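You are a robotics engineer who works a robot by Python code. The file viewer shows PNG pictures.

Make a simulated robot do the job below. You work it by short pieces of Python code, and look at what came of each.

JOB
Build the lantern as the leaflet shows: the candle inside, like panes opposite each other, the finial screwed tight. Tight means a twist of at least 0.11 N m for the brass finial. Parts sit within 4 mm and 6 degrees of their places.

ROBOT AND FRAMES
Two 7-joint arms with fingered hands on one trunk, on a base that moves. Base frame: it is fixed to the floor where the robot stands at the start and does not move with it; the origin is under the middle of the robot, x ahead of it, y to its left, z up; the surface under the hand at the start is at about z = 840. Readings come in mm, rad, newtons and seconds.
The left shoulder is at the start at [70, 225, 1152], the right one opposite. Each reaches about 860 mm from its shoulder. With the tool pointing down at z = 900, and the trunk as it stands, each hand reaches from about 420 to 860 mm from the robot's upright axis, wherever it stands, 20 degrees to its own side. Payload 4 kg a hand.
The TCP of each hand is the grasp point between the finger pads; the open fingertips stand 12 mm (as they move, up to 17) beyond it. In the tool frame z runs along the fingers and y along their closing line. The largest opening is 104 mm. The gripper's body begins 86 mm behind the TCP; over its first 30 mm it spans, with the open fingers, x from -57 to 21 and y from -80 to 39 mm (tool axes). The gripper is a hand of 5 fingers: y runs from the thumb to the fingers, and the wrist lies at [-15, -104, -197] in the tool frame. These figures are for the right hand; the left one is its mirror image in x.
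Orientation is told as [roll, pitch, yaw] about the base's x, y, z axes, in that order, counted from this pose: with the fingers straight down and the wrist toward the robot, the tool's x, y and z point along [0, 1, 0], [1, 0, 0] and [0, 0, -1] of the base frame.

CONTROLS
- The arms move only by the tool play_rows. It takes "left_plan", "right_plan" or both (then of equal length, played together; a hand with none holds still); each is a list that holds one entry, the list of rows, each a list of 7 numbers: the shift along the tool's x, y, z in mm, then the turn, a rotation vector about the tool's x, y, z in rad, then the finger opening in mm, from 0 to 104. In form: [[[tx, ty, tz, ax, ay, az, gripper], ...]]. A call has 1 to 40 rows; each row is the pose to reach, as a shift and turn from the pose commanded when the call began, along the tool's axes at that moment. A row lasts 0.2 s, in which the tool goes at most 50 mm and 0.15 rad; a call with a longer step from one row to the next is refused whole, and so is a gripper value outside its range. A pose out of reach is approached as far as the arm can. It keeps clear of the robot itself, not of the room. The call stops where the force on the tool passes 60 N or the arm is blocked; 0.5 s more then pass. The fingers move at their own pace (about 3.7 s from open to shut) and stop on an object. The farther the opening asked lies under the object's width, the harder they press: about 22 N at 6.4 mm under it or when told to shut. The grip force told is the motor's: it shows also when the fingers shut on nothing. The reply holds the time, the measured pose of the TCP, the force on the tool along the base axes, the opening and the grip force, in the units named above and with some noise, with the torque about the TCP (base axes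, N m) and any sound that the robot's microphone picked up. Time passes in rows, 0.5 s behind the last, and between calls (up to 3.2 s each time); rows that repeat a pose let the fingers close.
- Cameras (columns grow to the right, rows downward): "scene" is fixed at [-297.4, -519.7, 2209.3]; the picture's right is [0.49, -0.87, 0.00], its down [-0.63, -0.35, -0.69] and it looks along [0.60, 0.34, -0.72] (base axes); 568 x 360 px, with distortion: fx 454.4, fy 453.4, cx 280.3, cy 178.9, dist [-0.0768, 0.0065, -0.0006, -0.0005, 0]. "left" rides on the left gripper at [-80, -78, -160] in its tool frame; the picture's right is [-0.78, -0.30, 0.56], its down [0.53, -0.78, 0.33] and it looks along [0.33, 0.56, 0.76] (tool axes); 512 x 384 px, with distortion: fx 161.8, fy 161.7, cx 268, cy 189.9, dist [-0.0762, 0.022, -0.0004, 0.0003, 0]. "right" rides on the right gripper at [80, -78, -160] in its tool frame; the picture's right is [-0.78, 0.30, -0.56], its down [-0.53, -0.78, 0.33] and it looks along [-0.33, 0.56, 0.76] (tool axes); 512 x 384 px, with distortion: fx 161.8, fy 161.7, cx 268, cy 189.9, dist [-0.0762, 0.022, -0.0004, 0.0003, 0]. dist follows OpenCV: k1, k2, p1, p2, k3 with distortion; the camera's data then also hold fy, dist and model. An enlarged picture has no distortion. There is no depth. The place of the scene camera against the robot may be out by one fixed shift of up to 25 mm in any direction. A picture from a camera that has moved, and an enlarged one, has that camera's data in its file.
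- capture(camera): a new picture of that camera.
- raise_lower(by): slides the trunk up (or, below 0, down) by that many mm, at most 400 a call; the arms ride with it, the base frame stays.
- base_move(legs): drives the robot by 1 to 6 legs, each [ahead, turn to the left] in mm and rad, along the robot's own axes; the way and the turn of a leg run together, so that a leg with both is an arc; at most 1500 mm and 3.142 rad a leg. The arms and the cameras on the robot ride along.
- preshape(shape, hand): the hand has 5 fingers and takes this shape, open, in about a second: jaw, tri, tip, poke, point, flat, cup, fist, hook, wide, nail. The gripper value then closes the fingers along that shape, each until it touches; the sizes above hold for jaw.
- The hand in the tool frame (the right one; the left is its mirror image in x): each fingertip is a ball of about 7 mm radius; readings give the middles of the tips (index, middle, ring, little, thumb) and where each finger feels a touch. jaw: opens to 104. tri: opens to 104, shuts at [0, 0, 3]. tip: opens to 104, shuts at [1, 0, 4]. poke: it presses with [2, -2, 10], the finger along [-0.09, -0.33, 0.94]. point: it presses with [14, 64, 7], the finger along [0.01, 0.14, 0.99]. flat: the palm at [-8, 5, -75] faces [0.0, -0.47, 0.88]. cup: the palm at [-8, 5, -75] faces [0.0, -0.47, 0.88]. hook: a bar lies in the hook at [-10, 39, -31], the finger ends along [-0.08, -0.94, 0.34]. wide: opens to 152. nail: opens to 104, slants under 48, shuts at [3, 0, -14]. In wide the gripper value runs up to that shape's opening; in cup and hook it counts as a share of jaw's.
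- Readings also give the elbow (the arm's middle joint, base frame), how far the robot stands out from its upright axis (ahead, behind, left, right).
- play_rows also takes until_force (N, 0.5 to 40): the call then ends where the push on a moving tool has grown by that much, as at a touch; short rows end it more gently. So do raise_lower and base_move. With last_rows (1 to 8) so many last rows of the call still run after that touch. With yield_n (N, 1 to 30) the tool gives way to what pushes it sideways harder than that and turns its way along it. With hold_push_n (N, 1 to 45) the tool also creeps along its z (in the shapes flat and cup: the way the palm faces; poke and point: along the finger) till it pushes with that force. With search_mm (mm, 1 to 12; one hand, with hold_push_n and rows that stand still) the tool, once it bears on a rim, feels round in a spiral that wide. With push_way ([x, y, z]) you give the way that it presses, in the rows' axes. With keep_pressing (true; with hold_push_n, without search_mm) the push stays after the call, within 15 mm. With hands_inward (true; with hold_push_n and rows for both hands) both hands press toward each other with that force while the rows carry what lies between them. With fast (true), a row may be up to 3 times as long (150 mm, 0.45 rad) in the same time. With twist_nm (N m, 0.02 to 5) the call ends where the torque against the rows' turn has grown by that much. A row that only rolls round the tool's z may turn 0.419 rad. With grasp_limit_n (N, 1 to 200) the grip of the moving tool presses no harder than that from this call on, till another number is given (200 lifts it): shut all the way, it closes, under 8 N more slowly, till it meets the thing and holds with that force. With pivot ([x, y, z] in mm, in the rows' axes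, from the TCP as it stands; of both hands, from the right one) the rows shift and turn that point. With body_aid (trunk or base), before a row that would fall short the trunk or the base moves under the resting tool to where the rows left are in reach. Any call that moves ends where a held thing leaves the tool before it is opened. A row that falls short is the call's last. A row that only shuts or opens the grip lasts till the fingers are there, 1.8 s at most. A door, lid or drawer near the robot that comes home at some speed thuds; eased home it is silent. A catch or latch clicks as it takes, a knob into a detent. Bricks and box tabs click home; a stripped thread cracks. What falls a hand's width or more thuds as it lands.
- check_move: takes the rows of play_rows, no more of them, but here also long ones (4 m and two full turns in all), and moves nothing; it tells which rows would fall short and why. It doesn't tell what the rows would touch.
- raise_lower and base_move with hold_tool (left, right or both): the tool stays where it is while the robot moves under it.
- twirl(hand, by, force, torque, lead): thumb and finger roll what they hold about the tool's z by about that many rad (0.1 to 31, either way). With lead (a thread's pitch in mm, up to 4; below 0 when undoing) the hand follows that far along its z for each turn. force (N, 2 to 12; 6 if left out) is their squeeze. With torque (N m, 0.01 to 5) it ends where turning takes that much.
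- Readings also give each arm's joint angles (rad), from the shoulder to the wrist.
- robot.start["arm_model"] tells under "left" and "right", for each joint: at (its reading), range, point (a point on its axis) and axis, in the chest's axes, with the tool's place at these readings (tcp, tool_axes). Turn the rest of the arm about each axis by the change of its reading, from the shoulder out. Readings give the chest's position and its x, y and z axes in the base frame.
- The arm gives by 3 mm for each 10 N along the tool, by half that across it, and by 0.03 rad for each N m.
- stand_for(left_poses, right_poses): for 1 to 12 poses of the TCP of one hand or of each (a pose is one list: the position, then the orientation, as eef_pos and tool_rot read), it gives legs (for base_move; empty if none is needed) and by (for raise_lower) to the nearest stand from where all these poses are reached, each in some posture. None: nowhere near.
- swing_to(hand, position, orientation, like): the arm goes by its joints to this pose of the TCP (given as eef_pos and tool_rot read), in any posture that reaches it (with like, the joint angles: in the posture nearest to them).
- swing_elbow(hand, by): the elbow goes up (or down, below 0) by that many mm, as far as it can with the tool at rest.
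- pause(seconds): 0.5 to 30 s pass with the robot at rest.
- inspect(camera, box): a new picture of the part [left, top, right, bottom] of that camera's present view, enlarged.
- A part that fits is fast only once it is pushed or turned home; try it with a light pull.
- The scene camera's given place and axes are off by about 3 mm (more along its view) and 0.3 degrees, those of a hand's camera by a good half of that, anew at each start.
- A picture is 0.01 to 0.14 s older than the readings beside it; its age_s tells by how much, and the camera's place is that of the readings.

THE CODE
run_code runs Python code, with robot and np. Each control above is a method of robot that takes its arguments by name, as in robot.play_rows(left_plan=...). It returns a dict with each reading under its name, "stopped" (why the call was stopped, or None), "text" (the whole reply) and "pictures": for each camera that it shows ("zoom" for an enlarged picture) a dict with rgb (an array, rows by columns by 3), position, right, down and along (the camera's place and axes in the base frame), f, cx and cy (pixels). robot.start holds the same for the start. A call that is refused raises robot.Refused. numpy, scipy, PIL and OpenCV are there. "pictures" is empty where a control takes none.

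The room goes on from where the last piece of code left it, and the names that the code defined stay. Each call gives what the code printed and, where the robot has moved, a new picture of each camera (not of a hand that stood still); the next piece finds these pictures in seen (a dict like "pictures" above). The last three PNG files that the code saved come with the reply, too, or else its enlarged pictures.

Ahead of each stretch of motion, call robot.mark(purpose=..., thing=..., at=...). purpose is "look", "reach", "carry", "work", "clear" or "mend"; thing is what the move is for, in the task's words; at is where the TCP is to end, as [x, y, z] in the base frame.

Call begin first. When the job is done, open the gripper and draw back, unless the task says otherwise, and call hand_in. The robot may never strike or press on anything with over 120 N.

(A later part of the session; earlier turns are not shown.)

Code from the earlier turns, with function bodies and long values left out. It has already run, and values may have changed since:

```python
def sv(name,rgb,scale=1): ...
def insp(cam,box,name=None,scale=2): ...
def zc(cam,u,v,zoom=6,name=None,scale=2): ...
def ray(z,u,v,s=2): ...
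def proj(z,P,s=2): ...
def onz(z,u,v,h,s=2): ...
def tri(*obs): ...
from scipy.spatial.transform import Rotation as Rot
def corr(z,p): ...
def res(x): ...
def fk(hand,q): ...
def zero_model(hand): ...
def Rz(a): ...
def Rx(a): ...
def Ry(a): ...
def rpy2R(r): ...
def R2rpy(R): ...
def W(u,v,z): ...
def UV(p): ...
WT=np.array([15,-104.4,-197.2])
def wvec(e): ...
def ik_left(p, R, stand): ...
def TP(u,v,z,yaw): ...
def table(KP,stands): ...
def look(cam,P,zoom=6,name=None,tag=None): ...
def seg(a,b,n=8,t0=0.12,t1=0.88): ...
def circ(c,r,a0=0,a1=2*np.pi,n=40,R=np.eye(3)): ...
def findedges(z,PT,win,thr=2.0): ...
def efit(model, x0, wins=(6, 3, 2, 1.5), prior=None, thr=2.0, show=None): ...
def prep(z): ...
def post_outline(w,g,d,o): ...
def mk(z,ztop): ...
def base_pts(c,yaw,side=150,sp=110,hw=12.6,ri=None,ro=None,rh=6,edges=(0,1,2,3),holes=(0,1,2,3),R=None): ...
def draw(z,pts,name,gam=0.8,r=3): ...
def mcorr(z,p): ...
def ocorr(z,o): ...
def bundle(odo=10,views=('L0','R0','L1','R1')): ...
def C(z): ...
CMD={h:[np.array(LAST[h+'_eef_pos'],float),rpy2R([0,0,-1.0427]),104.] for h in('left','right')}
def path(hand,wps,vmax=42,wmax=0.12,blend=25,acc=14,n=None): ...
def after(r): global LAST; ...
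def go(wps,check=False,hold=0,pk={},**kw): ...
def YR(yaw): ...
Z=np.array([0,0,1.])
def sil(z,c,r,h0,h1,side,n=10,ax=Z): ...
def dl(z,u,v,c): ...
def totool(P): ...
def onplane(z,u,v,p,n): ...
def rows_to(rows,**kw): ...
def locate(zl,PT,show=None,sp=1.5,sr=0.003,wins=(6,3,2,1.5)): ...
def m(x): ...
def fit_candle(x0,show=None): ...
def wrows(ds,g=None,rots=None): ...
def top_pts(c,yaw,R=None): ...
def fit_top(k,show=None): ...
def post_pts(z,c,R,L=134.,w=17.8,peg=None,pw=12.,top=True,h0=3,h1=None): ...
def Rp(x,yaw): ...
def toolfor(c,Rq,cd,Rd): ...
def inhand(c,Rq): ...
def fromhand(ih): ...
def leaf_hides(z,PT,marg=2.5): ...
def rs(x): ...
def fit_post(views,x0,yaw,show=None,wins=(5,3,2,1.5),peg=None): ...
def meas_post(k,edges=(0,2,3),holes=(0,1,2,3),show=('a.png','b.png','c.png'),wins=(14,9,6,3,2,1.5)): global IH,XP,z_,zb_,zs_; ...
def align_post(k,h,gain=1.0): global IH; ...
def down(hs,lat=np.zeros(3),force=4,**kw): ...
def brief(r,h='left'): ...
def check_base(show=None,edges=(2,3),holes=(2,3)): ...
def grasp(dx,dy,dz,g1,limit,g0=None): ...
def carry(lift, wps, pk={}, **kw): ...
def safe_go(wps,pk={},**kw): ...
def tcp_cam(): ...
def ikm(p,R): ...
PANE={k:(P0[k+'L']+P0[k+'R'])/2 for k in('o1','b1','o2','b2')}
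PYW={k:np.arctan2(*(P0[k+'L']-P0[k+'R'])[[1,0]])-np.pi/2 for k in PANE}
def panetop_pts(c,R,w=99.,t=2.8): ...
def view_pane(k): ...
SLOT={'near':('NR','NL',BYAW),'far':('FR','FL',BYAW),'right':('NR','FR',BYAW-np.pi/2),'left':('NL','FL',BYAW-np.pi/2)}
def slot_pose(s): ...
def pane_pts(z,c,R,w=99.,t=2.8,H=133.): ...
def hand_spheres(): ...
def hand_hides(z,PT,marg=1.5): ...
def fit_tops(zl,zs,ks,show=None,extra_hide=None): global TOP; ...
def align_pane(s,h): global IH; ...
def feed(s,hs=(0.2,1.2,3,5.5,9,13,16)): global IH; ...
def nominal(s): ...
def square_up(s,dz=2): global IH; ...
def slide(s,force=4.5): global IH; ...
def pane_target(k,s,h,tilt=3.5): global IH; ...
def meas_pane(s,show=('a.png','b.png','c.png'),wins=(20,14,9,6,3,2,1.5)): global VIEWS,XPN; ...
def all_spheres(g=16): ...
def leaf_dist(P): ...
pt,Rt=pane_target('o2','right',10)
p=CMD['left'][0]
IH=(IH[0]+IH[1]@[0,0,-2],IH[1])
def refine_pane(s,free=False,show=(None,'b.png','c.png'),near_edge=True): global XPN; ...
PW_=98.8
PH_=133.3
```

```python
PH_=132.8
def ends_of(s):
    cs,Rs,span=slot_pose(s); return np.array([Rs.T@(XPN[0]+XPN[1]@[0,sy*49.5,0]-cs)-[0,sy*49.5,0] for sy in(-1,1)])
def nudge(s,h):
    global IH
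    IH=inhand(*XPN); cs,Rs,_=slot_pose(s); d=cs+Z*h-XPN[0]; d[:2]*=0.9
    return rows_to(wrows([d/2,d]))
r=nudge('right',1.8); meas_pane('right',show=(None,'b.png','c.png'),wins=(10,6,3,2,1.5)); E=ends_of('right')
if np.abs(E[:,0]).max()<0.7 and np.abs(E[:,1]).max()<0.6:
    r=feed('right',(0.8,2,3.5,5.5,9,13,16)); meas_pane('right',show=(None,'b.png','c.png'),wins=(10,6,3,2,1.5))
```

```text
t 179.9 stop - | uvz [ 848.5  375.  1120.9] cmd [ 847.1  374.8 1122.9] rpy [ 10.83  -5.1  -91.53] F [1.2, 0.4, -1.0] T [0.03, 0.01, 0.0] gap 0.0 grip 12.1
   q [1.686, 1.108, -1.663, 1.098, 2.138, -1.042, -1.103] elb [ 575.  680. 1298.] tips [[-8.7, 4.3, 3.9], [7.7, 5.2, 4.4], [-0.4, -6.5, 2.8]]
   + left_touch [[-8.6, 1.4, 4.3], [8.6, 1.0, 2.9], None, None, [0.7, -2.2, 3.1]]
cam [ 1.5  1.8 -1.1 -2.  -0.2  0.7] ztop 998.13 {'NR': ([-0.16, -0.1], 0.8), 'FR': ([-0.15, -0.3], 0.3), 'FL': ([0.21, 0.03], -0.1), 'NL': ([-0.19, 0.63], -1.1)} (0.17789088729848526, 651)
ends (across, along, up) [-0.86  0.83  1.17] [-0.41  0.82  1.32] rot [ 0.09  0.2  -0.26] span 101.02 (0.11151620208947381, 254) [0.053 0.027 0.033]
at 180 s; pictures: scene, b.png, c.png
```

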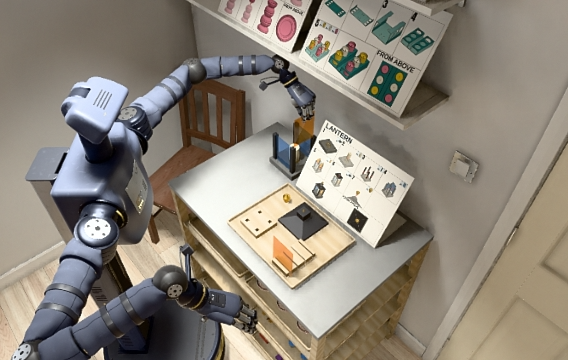

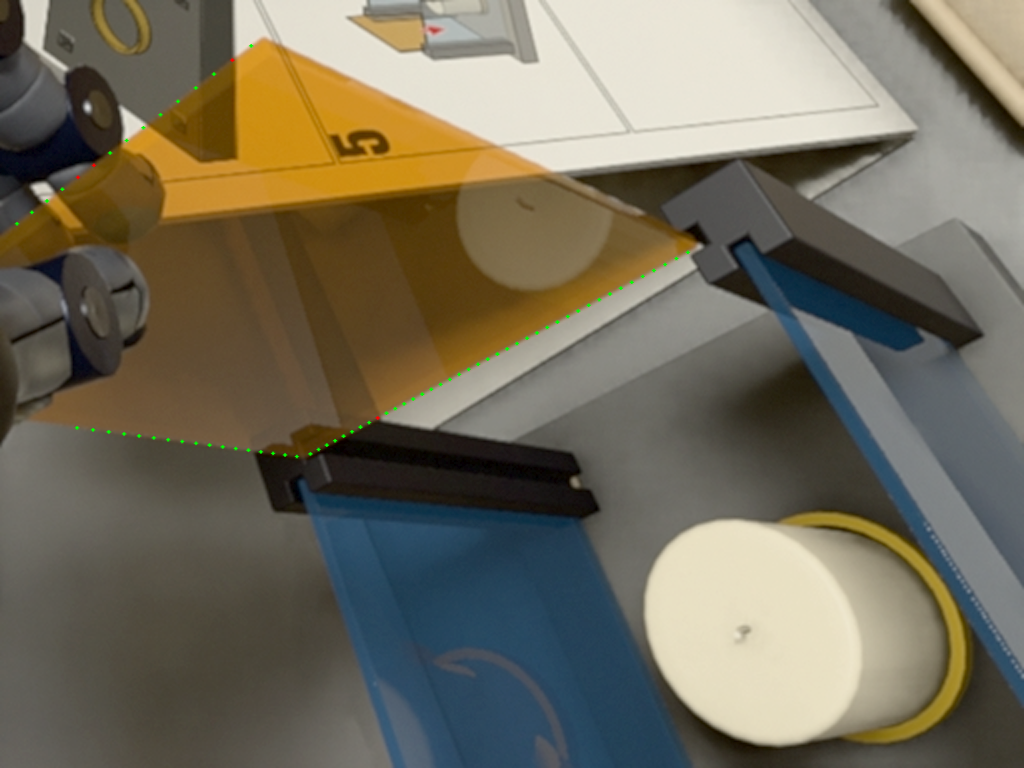

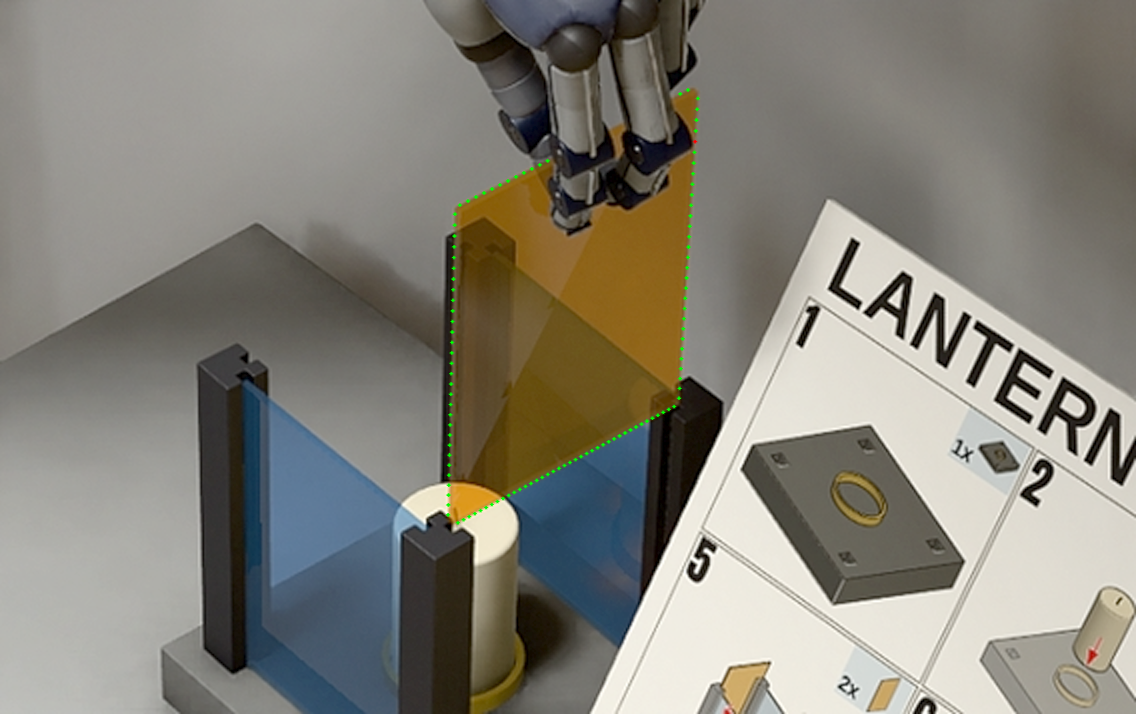

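```python
import inspect as _i
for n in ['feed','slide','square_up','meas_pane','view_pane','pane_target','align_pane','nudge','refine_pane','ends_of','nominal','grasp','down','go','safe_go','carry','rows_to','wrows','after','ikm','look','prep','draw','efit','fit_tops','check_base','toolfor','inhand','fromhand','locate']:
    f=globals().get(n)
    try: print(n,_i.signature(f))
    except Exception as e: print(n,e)
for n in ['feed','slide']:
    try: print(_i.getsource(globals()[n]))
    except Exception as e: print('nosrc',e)
print(UV(CMD['left'][0]),CMD['left'][2])
meas_pane('right',True)
```

```text
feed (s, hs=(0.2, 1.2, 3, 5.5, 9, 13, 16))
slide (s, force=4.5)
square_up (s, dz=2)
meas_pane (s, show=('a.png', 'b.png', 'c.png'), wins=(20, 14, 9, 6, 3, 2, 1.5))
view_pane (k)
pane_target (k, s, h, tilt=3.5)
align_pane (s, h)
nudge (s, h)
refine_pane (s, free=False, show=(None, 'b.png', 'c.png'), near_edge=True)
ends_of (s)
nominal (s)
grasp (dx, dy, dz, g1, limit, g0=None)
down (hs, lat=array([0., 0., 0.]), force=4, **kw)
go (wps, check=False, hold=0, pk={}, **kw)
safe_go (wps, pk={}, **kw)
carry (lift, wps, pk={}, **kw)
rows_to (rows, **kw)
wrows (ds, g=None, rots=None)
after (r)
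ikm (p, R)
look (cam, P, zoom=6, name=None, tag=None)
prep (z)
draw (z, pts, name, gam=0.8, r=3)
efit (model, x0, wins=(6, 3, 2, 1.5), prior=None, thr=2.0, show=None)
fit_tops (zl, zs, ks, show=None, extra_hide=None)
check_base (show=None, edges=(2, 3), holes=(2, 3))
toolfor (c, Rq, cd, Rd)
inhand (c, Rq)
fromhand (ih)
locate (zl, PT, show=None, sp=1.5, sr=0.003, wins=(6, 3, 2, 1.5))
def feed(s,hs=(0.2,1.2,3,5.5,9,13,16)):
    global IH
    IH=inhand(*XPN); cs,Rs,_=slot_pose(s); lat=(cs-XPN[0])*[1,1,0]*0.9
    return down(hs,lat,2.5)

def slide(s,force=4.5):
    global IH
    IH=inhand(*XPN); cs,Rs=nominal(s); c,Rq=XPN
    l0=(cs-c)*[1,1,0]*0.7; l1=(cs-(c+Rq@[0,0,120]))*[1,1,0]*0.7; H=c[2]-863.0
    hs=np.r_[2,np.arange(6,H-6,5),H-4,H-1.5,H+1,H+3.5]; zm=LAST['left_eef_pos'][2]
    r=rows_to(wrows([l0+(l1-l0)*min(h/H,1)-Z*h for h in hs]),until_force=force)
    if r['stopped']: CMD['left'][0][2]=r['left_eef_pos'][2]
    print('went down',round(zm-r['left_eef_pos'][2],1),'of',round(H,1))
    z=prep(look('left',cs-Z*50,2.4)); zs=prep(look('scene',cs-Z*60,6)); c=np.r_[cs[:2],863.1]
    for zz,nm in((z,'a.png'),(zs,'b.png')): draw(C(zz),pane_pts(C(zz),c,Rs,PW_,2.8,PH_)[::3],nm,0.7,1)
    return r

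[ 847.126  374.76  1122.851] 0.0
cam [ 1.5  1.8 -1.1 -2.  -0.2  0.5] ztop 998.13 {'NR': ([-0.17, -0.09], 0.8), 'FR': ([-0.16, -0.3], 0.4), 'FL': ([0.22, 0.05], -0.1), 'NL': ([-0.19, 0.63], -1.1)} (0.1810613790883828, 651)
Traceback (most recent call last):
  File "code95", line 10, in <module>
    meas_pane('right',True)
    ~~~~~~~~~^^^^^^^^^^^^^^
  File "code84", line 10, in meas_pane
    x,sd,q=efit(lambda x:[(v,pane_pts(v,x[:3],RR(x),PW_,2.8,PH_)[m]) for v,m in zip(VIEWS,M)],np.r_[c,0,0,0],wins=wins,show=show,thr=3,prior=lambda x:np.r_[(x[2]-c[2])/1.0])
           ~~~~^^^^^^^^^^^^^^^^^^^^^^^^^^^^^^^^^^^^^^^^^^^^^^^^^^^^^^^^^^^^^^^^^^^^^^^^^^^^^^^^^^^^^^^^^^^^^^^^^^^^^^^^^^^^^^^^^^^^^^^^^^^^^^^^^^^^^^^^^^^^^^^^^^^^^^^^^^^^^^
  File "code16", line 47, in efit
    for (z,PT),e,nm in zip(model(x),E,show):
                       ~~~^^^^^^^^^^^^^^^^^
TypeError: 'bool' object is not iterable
at 180 s; pictures: 598_zoom.png, 600_zoom.png, 602_zoom.png
```

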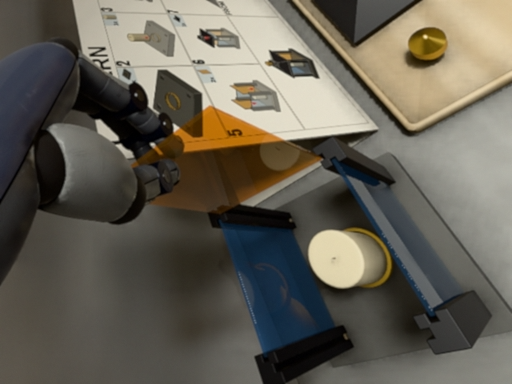

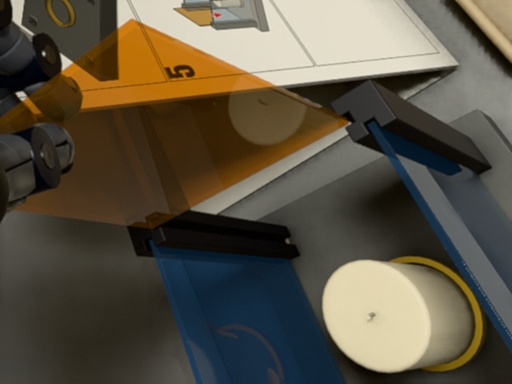

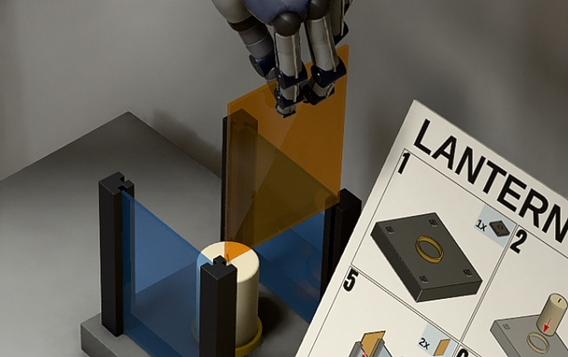

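```python
meas_pane('right')
```

```text
cam [ 1.5  1.8 -1.1 -2.  -0.2  0.7] ztop 998.13 {'NR': ([-0.16, -0.09], 0.8), 'FR': ([-0.16, -0.32], 0.3), 'FL': ([0.23, 0.04], -0.2), 'NL': ([-0.19, 0.63], -1.0)} (0.18053641559470232, 660)
ends (across, along, up) [-0.85  0.82  1.18] [-0.44  0.82  1.32] rot [ 0.08  0.2  -0.24] span 101.01 (0.12594346709913348, 255) [0.053 0.027 0.033]
at 180 s; pictures: a.png, b.png, c.png
```

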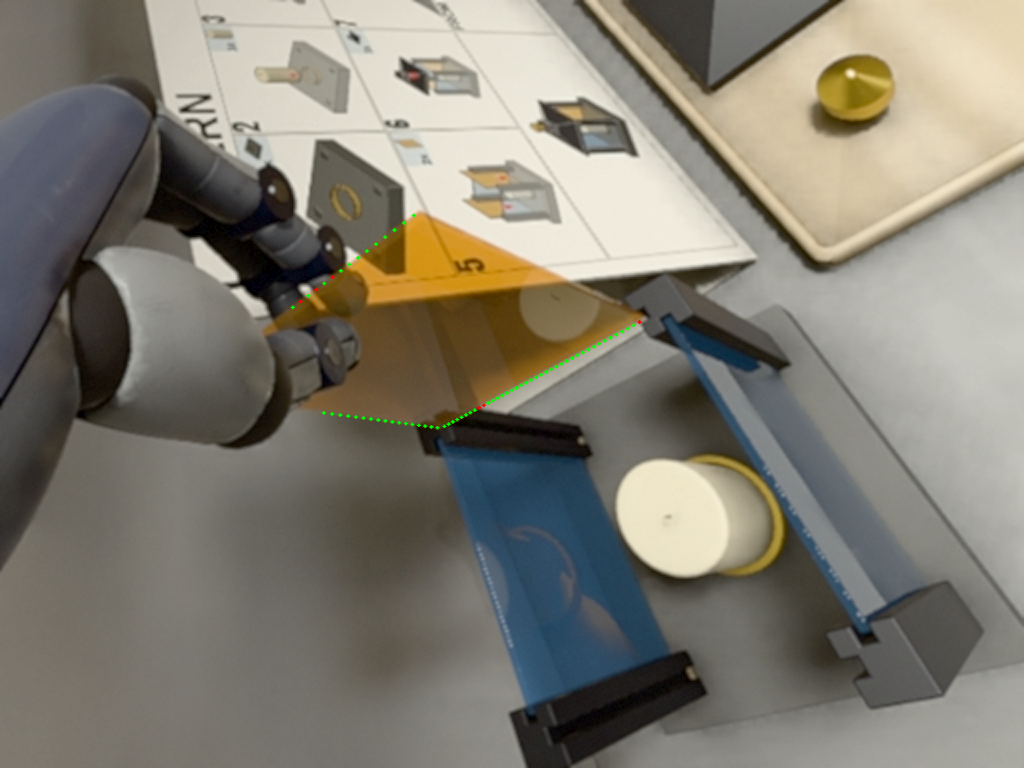

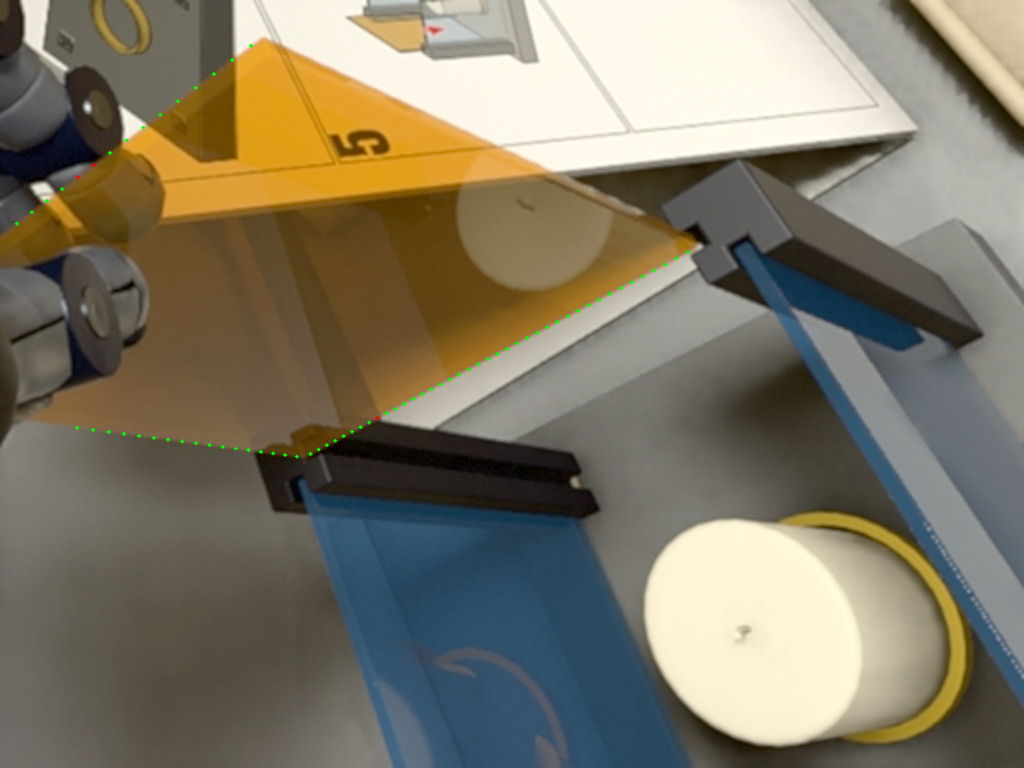

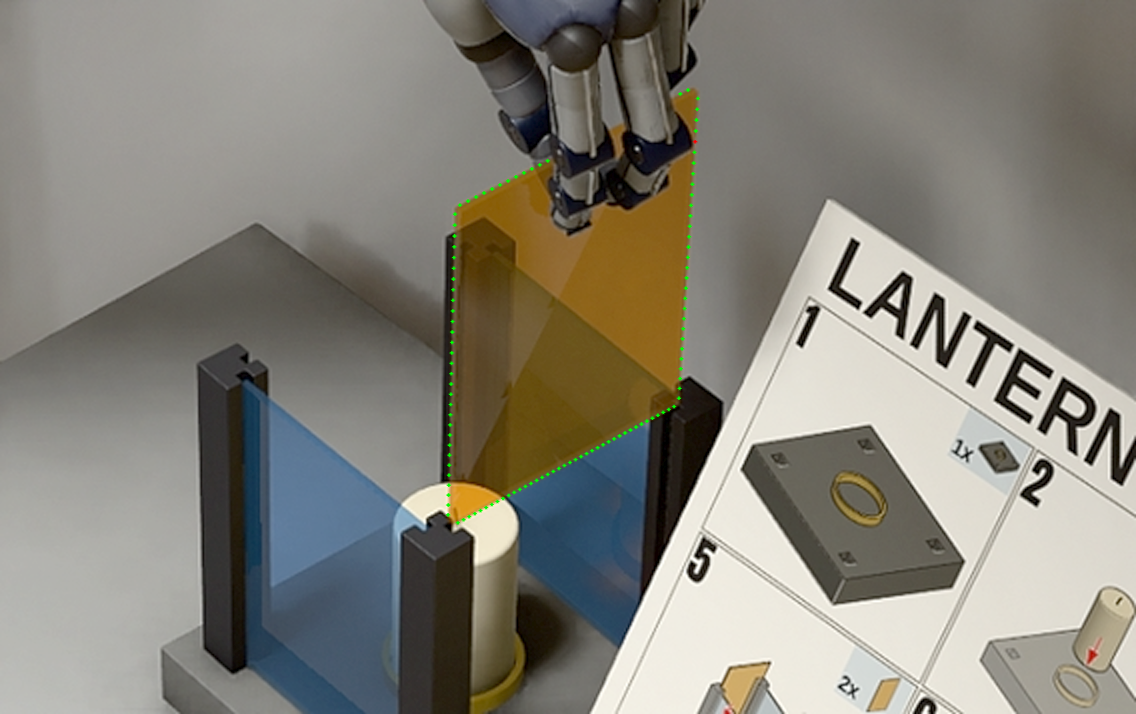

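```python
robot.mark(purpose='carry',thing='orange pane',at=(CMD['left'][0]-Z*136).tolist())
r=feed('right'); meas_pane('right',wins=(6,4,3,2,1.5))
```

```text
t 181.8 stop - | uvz [ 847.7  374.9 1108. ] cmd [ 846.4  374.2 1106.9] rpy [ 10.83  -5.1  -91.53] F [-0.6, -0.2, -0.5] T [0.0, 0.01, 0.0] gap 0.0 grip 12.0
   q [1.651, 1.112, -1.669, 1.105, 2.152, -1.005, -1.124] elb [ 575.  680. 1294.] tips [[-8.7, 4.3, 3.9], [7.7, 5.2, 4.4], [-0.4, -6.5, 2.8]]
   + left_touch [[-8.7, 1.2, 3.6], [8.7, 1.1, 2.4], None, None, [-0.2, -1.8, 2.9]]
went down 12.9
cam [ 1.5  1.9 -2.1 -1.7 -0.3 -0.5] ztop 998.19 {'NR': ([-0.05, -0.03], 1.0), 'FR': ([-0.06, -0.27], 0.6), 'FL': ([0.26, 0.05], -0.2), 'NL': ([-0.11, 0.69], -1.1)} (0.16874616020917382, 637)
ends (across, along, up) [ -0.47   0.5  -13.85] [ -0.04   0.5  -13.89] rot [-0.02  0.19 -0.25] span 101.0 (0.1286103163692295, 244) [0.063 0.033 0.035]
at 182 s; pictures: scene, left, a.png, b.png, c.png
```

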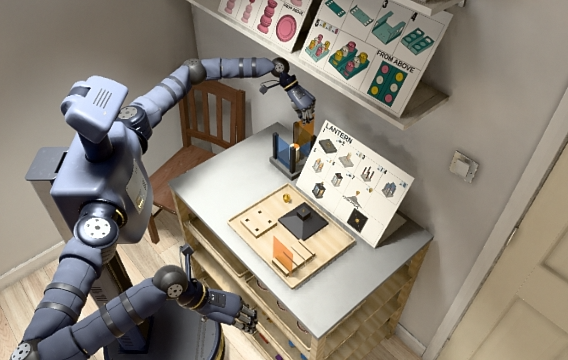

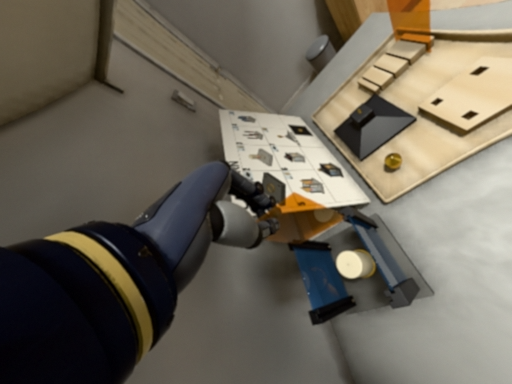

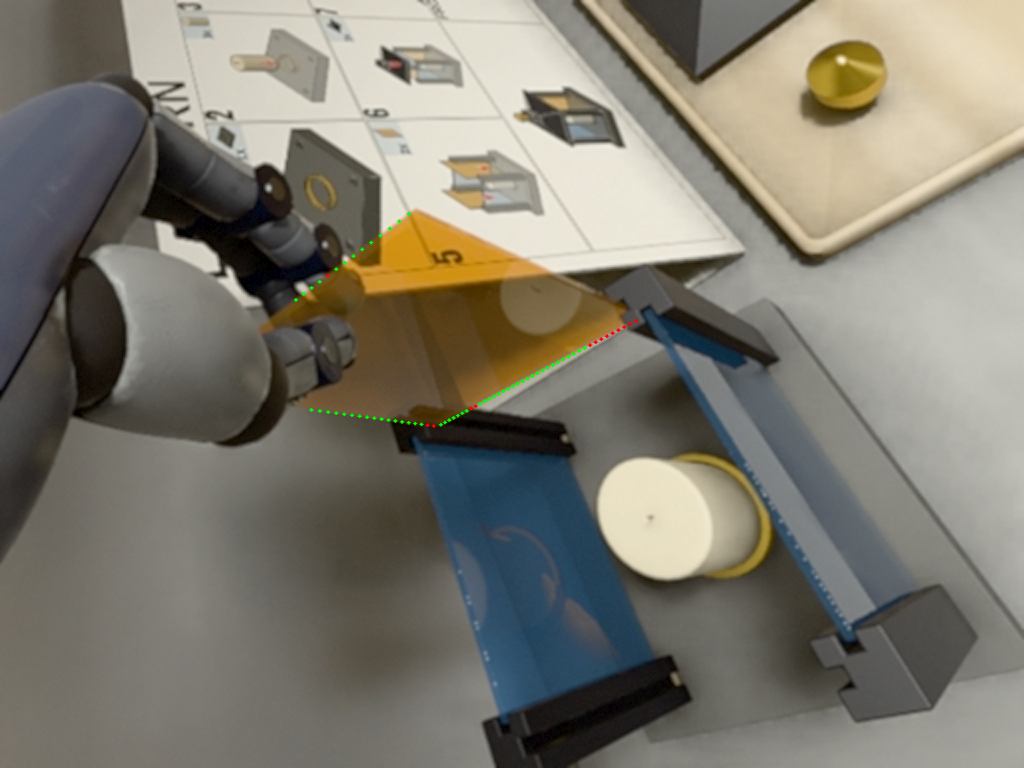

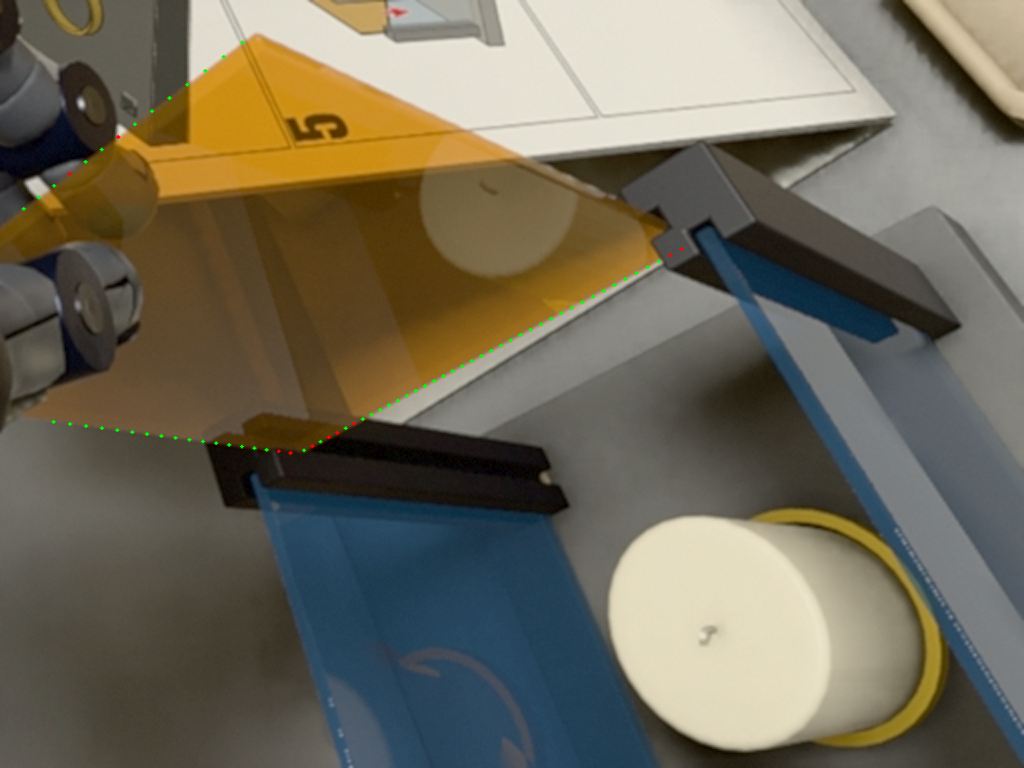

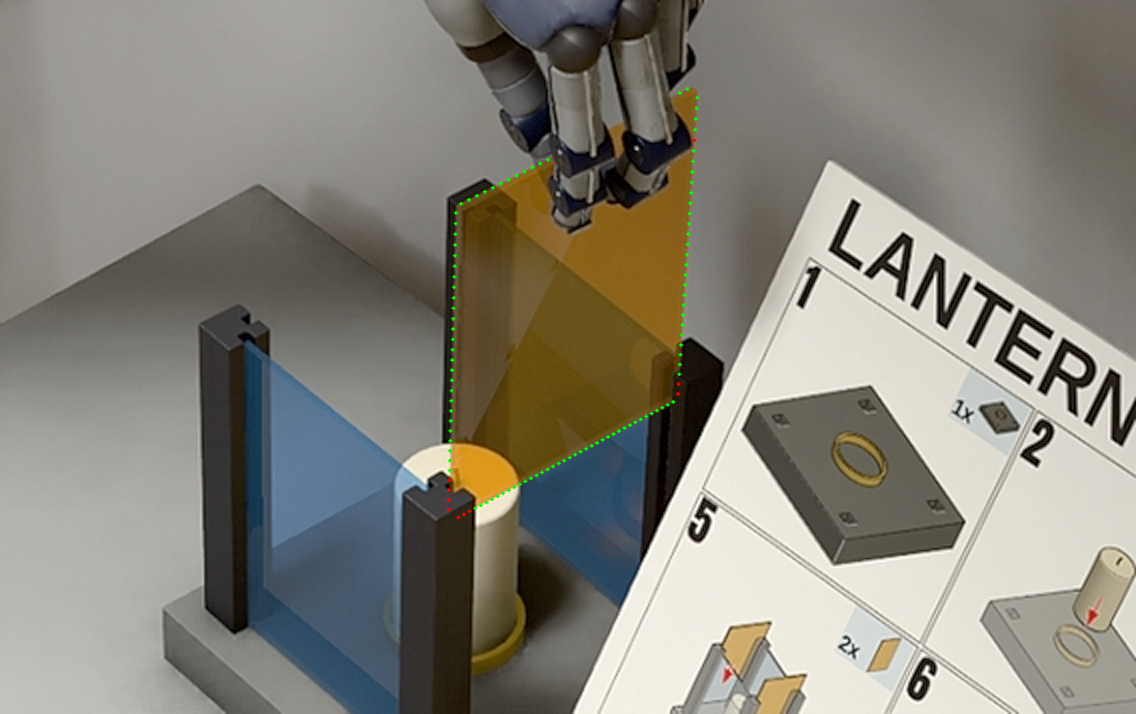

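```python
r=slide('right')
```

```text
t 188.0 stop stopped in row 27 (left hand): the force on the tool changed by as much as was asked; the  | uvz [846.7 374.9 986.7] cmd [846.2 374.6 982. ] rpy [ 10.94  -5.1  -91.53] F [0.6, 0.0, 1.3] T [0.0, -0.01, 0.04] gap 0.0 grip 12.3
   q [1.396, 1.07, -1.658, 1.042, 2.274, -0.815, -1.319] elb [ 576.  666. 1248.] tips [[-8.7, 4.3, 3.9], [7.7, 5.8, 2.6], [-0.4, -6.5, 2.8]]
   + left_touch [[-7.8, -0.6, 4.5], [9.0, 1.0, 3.9], None, None, [0.5, -2.2, 3.3]]
went down 121.3 of 121.3
at 188 s; pictures: scene, left, a.png, b.png
```

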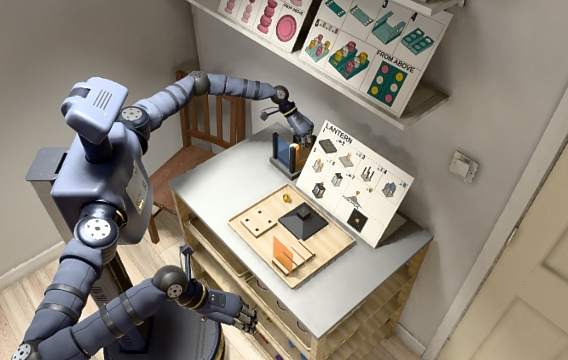

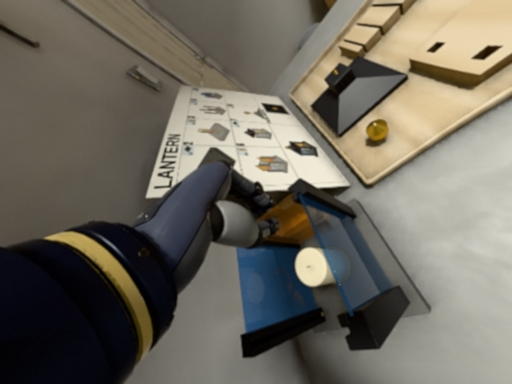

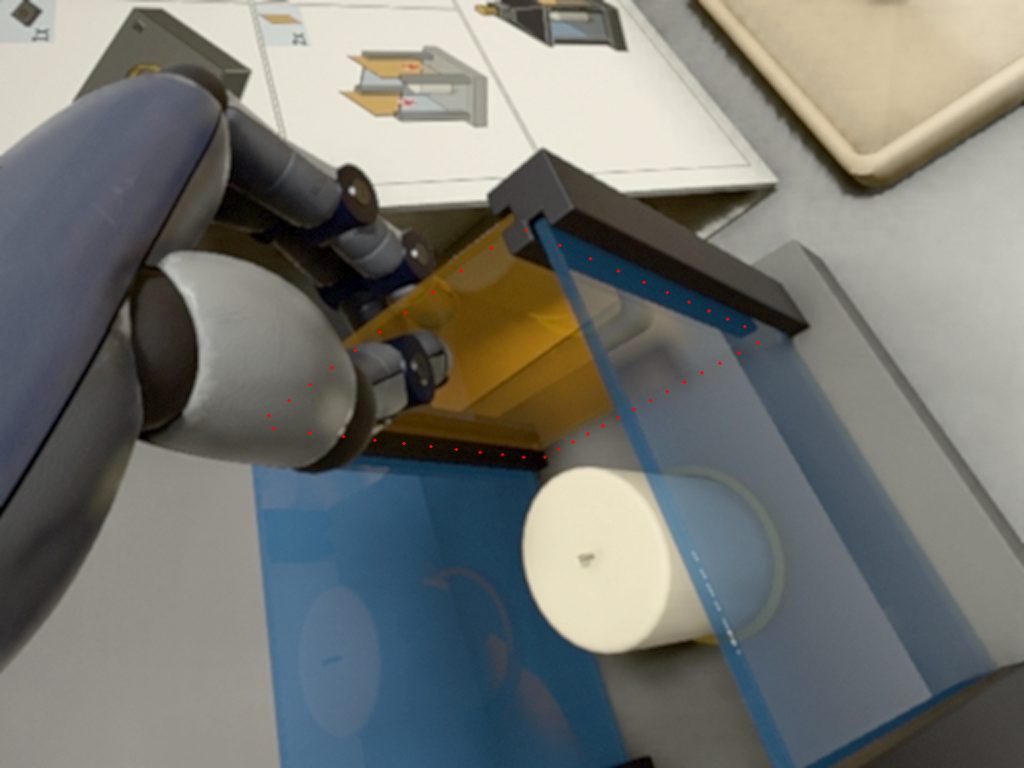

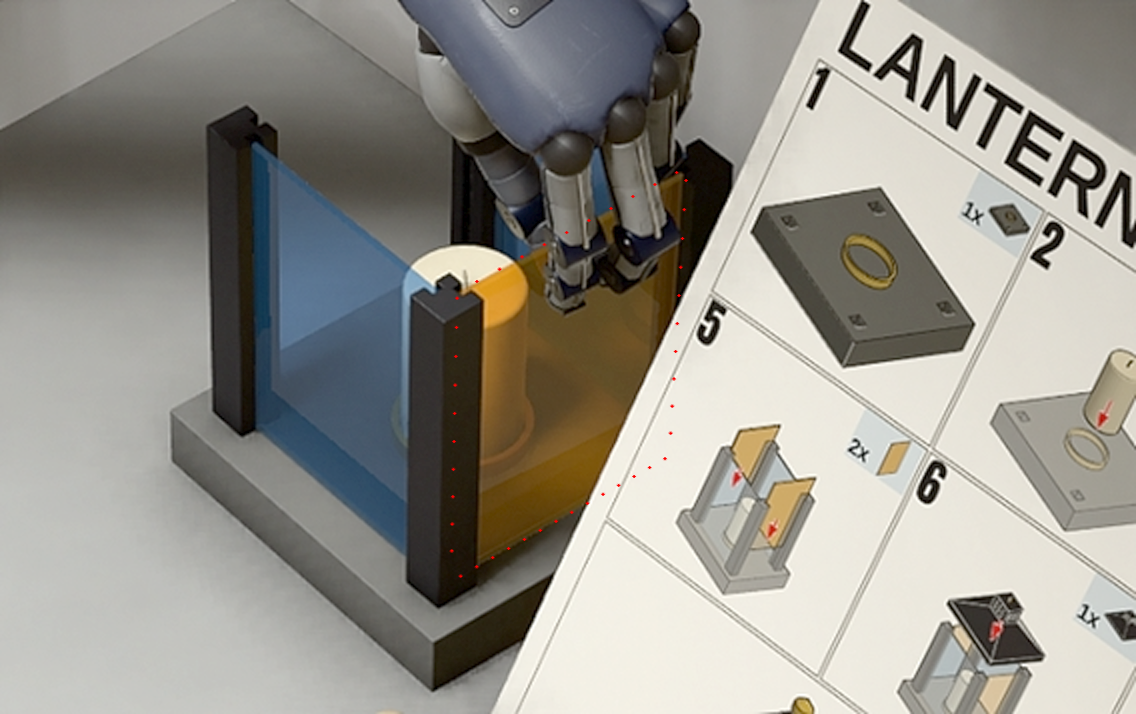

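```python
import linecache
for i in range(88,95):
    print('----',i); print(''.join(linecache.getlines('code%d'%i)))
print({k:UV(v).round(1) for k,v in PANE.items()},{k:round(np.degrees(v)+19.62,2) for k,v in PYW.items()},SLOT)
view_pane('o1')
```

```text
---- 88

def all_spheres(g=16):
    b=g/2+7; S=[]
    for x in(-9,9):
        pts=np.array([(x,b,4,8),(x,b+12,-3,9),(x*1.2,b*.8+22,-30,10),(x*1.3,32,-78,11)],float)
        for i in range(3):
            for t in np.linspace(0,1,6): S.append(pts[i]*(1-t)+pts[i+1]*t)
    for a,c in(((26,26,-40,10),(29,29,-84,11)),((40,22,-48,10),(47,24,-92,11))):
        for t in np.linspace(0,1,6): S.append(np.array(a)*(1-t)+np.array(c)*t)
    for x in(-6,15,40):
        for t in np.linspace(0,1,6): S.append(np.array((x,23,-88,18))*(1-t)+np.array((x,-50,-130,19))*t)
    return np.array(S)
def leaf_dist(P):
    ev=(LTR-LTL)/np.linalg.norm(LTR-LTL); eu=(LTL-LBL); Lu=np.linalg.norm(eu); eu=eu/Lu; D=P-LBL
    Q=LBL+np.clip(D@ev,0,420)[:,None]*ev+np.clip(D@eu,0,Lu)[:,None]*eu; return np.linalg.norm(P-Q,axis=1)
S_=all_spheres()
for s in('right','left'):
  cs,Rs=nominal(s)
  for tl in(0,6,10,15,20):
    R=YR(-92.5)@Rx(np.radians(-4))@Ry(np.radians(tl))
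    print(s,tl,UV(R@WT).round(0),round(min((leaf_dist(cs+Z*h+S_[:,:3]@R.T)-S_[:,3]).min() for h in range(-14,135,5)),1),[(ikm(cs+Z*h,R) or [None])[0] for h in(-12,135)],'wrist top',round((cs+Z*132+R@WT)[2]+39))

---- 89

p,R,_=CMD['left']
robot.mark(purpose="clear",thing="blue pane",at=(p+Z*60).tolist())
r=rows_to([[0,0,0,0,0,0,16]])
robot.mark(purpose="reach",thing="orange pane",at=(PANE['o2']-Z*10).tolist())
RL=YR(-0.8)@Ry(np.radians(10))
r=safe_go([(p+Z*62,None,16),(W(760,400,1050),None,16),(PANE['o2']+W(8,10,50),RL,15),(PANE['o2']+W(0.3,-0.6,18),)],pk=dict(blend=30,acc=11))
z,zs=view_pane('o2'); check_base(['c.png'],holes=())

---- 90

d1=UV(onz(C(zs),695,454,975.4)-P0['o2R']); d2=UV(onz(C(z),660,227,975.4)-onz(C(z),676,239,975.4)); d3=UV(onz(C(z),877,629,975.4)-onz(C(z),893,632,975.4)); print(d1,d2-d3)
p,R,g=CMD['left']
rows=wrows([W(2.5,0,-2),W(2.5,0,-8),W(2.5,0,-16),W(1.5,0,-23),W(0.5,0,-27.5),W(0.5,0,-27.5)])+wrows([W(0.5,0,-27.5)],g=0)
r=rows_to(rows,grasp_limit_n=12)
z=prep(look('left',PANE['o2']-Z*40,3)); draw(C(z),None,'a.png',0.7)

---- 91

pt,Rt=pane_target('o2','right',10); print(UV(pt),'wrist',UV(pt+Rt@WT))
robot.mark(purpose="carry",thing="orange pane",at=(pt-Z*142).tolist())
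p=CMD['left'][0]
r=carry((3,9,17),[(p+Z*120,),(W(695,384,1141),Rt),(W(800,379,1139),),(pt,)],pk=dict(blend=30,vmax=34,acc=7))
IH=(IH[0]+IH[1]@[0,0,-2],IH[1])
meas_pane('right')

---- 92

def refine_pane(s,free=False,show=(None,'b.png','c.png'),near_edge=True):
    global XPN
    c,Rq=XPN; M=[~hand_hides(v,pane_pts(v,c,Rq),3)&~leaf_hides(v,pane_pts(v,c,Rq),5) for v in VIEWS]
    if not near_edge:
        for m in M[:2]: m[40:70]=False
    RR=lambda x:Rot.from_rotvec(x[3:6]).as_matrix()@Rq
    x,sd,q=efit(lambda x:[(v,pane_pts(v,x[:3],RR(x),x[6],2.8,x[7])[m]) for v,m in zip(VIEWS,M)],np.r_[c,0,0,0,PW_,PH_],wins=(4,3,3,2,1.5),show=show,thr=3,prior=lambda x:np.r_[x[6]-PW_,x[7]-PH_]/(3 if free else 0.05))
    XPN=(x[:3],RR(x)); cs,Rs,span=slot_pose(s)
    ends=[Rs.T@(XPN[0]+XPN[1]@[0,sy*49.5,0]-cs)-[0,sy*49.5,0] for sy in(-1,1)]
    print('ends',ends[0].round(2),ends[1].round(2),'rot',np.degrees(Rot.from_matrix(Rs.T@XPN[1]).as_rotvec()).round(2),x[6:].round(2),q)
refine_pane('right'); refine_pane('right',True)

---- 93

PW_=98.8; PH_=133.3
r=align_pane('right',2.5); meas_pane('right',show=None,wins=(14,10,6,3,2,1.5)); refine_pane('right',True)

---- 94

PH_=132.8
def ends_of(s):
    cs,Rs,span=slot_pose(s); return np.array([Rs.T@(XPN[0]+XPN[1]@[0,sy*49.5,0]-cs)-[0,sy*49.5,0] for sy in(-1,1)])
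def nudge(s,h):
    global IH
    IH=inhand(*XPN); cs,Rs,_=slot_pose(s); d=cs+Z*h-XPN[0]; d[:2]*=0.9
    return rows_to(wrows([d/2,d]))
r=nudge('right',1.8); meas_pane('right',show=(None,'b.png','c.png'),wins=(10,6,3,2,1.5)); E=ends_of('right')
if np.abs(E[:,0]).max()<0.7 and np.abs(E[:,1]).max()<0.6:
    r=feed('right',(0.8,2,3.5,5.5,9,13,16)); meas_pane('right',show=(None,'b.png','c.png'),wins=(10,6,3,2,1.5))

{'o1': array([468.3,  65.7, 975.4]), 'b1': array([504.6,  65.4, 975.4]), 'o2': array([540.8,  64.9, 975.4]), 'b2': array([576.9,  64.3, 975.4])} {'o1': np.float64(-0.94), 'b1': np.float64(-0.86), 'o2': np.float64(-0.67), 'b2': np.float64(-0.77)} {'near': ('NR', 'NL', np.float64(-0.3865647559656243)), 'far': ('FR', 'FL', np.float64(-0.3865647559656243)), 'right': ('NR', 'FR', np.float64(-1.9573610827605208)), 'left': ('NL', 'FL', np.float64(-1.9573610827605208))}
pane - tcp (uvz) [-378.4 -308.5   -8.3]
at 188 s; pictures: a.png, b.png
```

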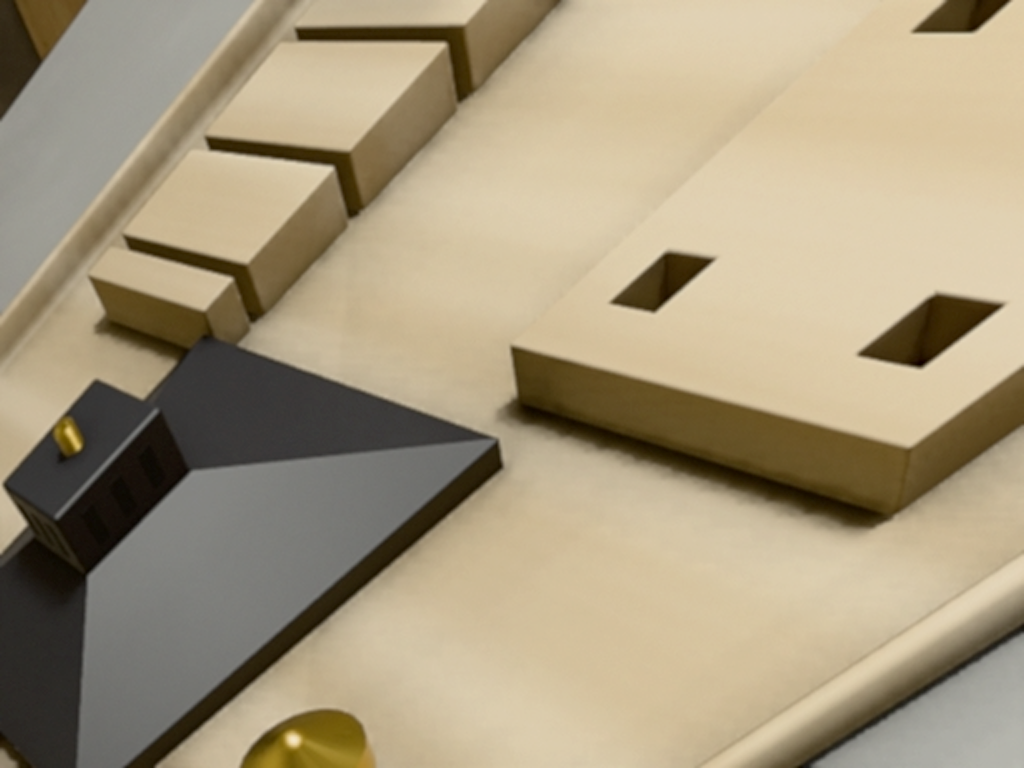

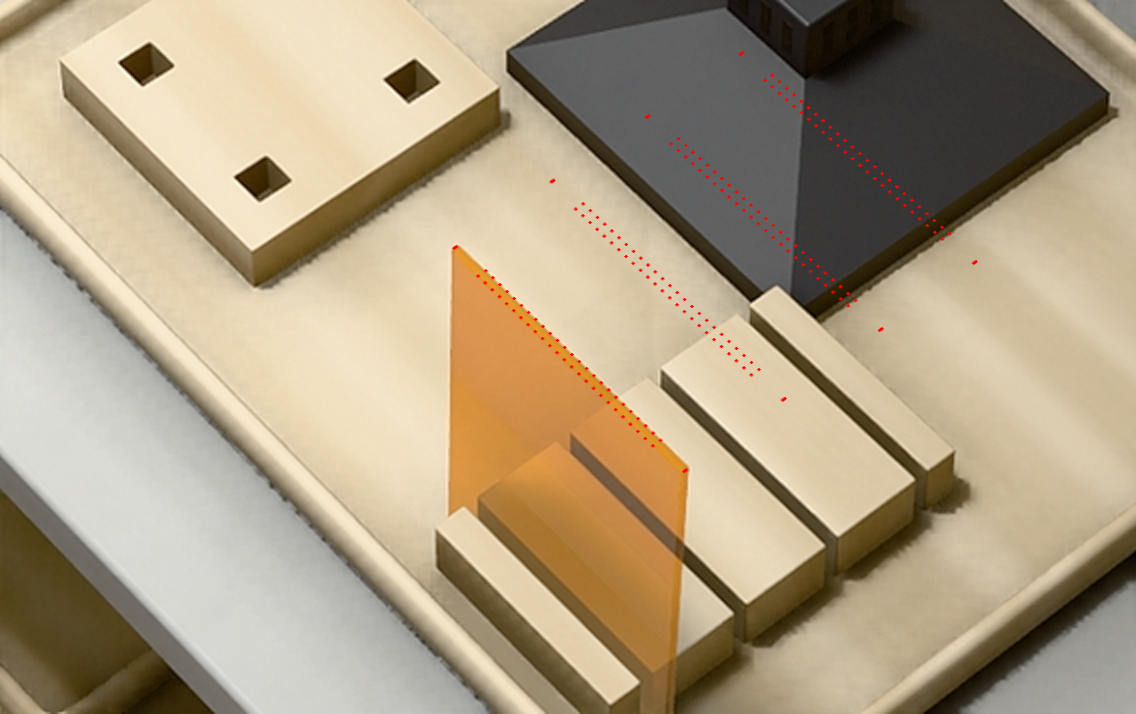

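```python
cs,Rs=nominal('left')
for tl in(0,6,10,15):
    R=YR(-92.5)@Rx(np.radians(-4))@Ry(np.radians(tl))
    print(tl,UV(R@WT).round(0),[(ikm(cs+Z*h,R) or [None])[0] for h in(-12,135)],'wrist top',round((cs+Z*132+R@WT)[2]+39))
p,R,_=CMD['left']; print(UV(p))
S_=all_spheres(14)
for h in (0,15,30,45,62): print(h,(leaf_dist(p+Z*h+S_[:,:3]@R.T)-S_[:,3]).min().round(1))
RL=YR(-0.9)@Ry(np.radians(8))
wps=[(p+Z*36,None,14),(p+W(-12,10,68),None,14),(W(760,400,1055),None,15),(PANE['o1']+W(8,10,50),RL,15),(PANE['o1']+W(0.3,-0.6,18),)]
rows,end=path('left',wps,blend=30,acc=11)
for rw in rows:
    q=p+R@rw[:3]; Rq=R@Rot.from_rotvec(rw[3:6]).as_matrix(); print(UV(q).round(0),(leaf_dist(q+S_[:,:3]@Rq.T)-S_[:,3]).min().round(0),end=' | ')
go(wps,check=True,pk=dict(blend=30,acc=11))
```

```text
0 [ 20. 117. 189.] [np.float64(0.39), np.float64(0.46)] wrist top 1358
6 [ -1. 118. 190.] [np.float64(0.58), np.float64(0.64)] wrist top 1359
10 [-14. 119. 189.] [np.float64(0.69), np.float64(0.74)] wrist top 1358
15 [-31. 119. 187.] [np.float64(0.8), np.float64(0.81)] wrist top 1355
[846.172 374.599 986.7  ]
0 7.7
15 10.1
30 13.6
45 18.7
62 25.5
[846. 375. 992.] 9.0 | [ 846.  375. 1007.] 11.0 | [ 842.  378. 1032.] 23.0 | [ 823.  387. 1054.] 51.0 | [ 784.  395. 1055.] 86.0 | [ 752.  390. 1054.] 110.0 | [ 731.  366. 1052.] 119.0 | [ 710.  343. 1050.] 132.0 | [ 689.  319. 1048.] 149.0 | [ 668.  295. 1045.] 165.0 | [ 647.  271. 1043.] 180.0 | [ 626.  247. 1041.] 196.0 | [ 605.  223. 1039.] 212.0 | [ 584.  199. 1037.] 228.0 | [ 564.  175. 1035.] 245.0 | [ 543.  152. 1032.] 262.0 | [ 522.  128. 1030.] 279.0 | [ 501.  104. 1028.] 297.0 | [ 483.   83. 1025.] 312.0 | [ 473.   72. 1012.] 314.0 | [470.  67. 998.] 310.0 | [469.  65. 993.] 309.0 | 22 every row is in reach
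left fingertips at the last pose, as now bent (base frame): [[466.0, -105.0, 987.0], [472.0, -90.0, 991.0], [465.0, -80.0, 1061.0], [468.0, -69.0, 1068.0], [457.0, -93.0, 990.0]]
at 188 s; pictures: scene
```

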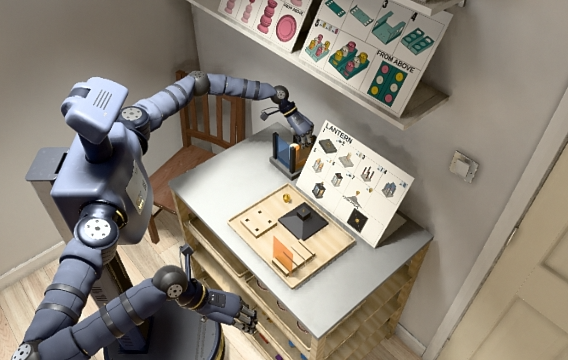

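```python
p,R,_=CMD['left']
robot.mark(purpose="clear",thing="orange pane",at=(p+Z*60).tolist())
r=rows_to([[0,0,0,0,0,0,14]])
robot.mark(purpose="reach",thing="orange pane",at=(PANE['o1']-Z*10).tolist())
wps[0]=(p+Z*42,None,14)
r=safe_go(wps,pk=dict(blend=28,acc=11))
z,zs=view_pane('o1'); check_base(['c.png'],holes=())
```

```text
t 189.5 stop - | uvz [846.7 374.8 986.2] cmd [846.2 374.6 986.7] rpy [ 10.83  -5.1  -91.53] F [0.3, -1.0, 0.2] T [-0.01, 0.01, 0.02] gap 13.9 grip 0.0
   q [1.396, 1.07, -1.658, 1.042, 2.276, -0.815, -1.319] elb [ 576.  666. 1248.] tips [[-8.4, 14.8, 4.0], [8.2, 14.8, 3.6], [0.7, -15.1, 2.7]]
   + left_mean force [0.0, -0.18, 0.42]
t 194.6 stop - | uvz [469.1  65.4 991.6] cmd [468.6  65.1 993.4] rpy [ 8.31  0.   -0.89] F [0.2, 0.3, 0.2] T [0.01, -0.01, -0.02] gap 15.0 grip 0.0
   q [1.447, -0.035, -1.702, 1.33, 0.963, -1.836, 1.983] elb [ 496.  333. 1236.] tips [[-8.4, 14.8, 4.0], [8.2, 14.8, 3.6], [0.3, -16.2, 3.6]]
pane - tcp (uvz) [ -1.3  -0.5 -12.2]
base shift [-0.39  0.09  0.  ] 0.08 (0.057238952776835154, 46)
at 195 s; pictures: scene, left, a.png, b.png, c.png
```

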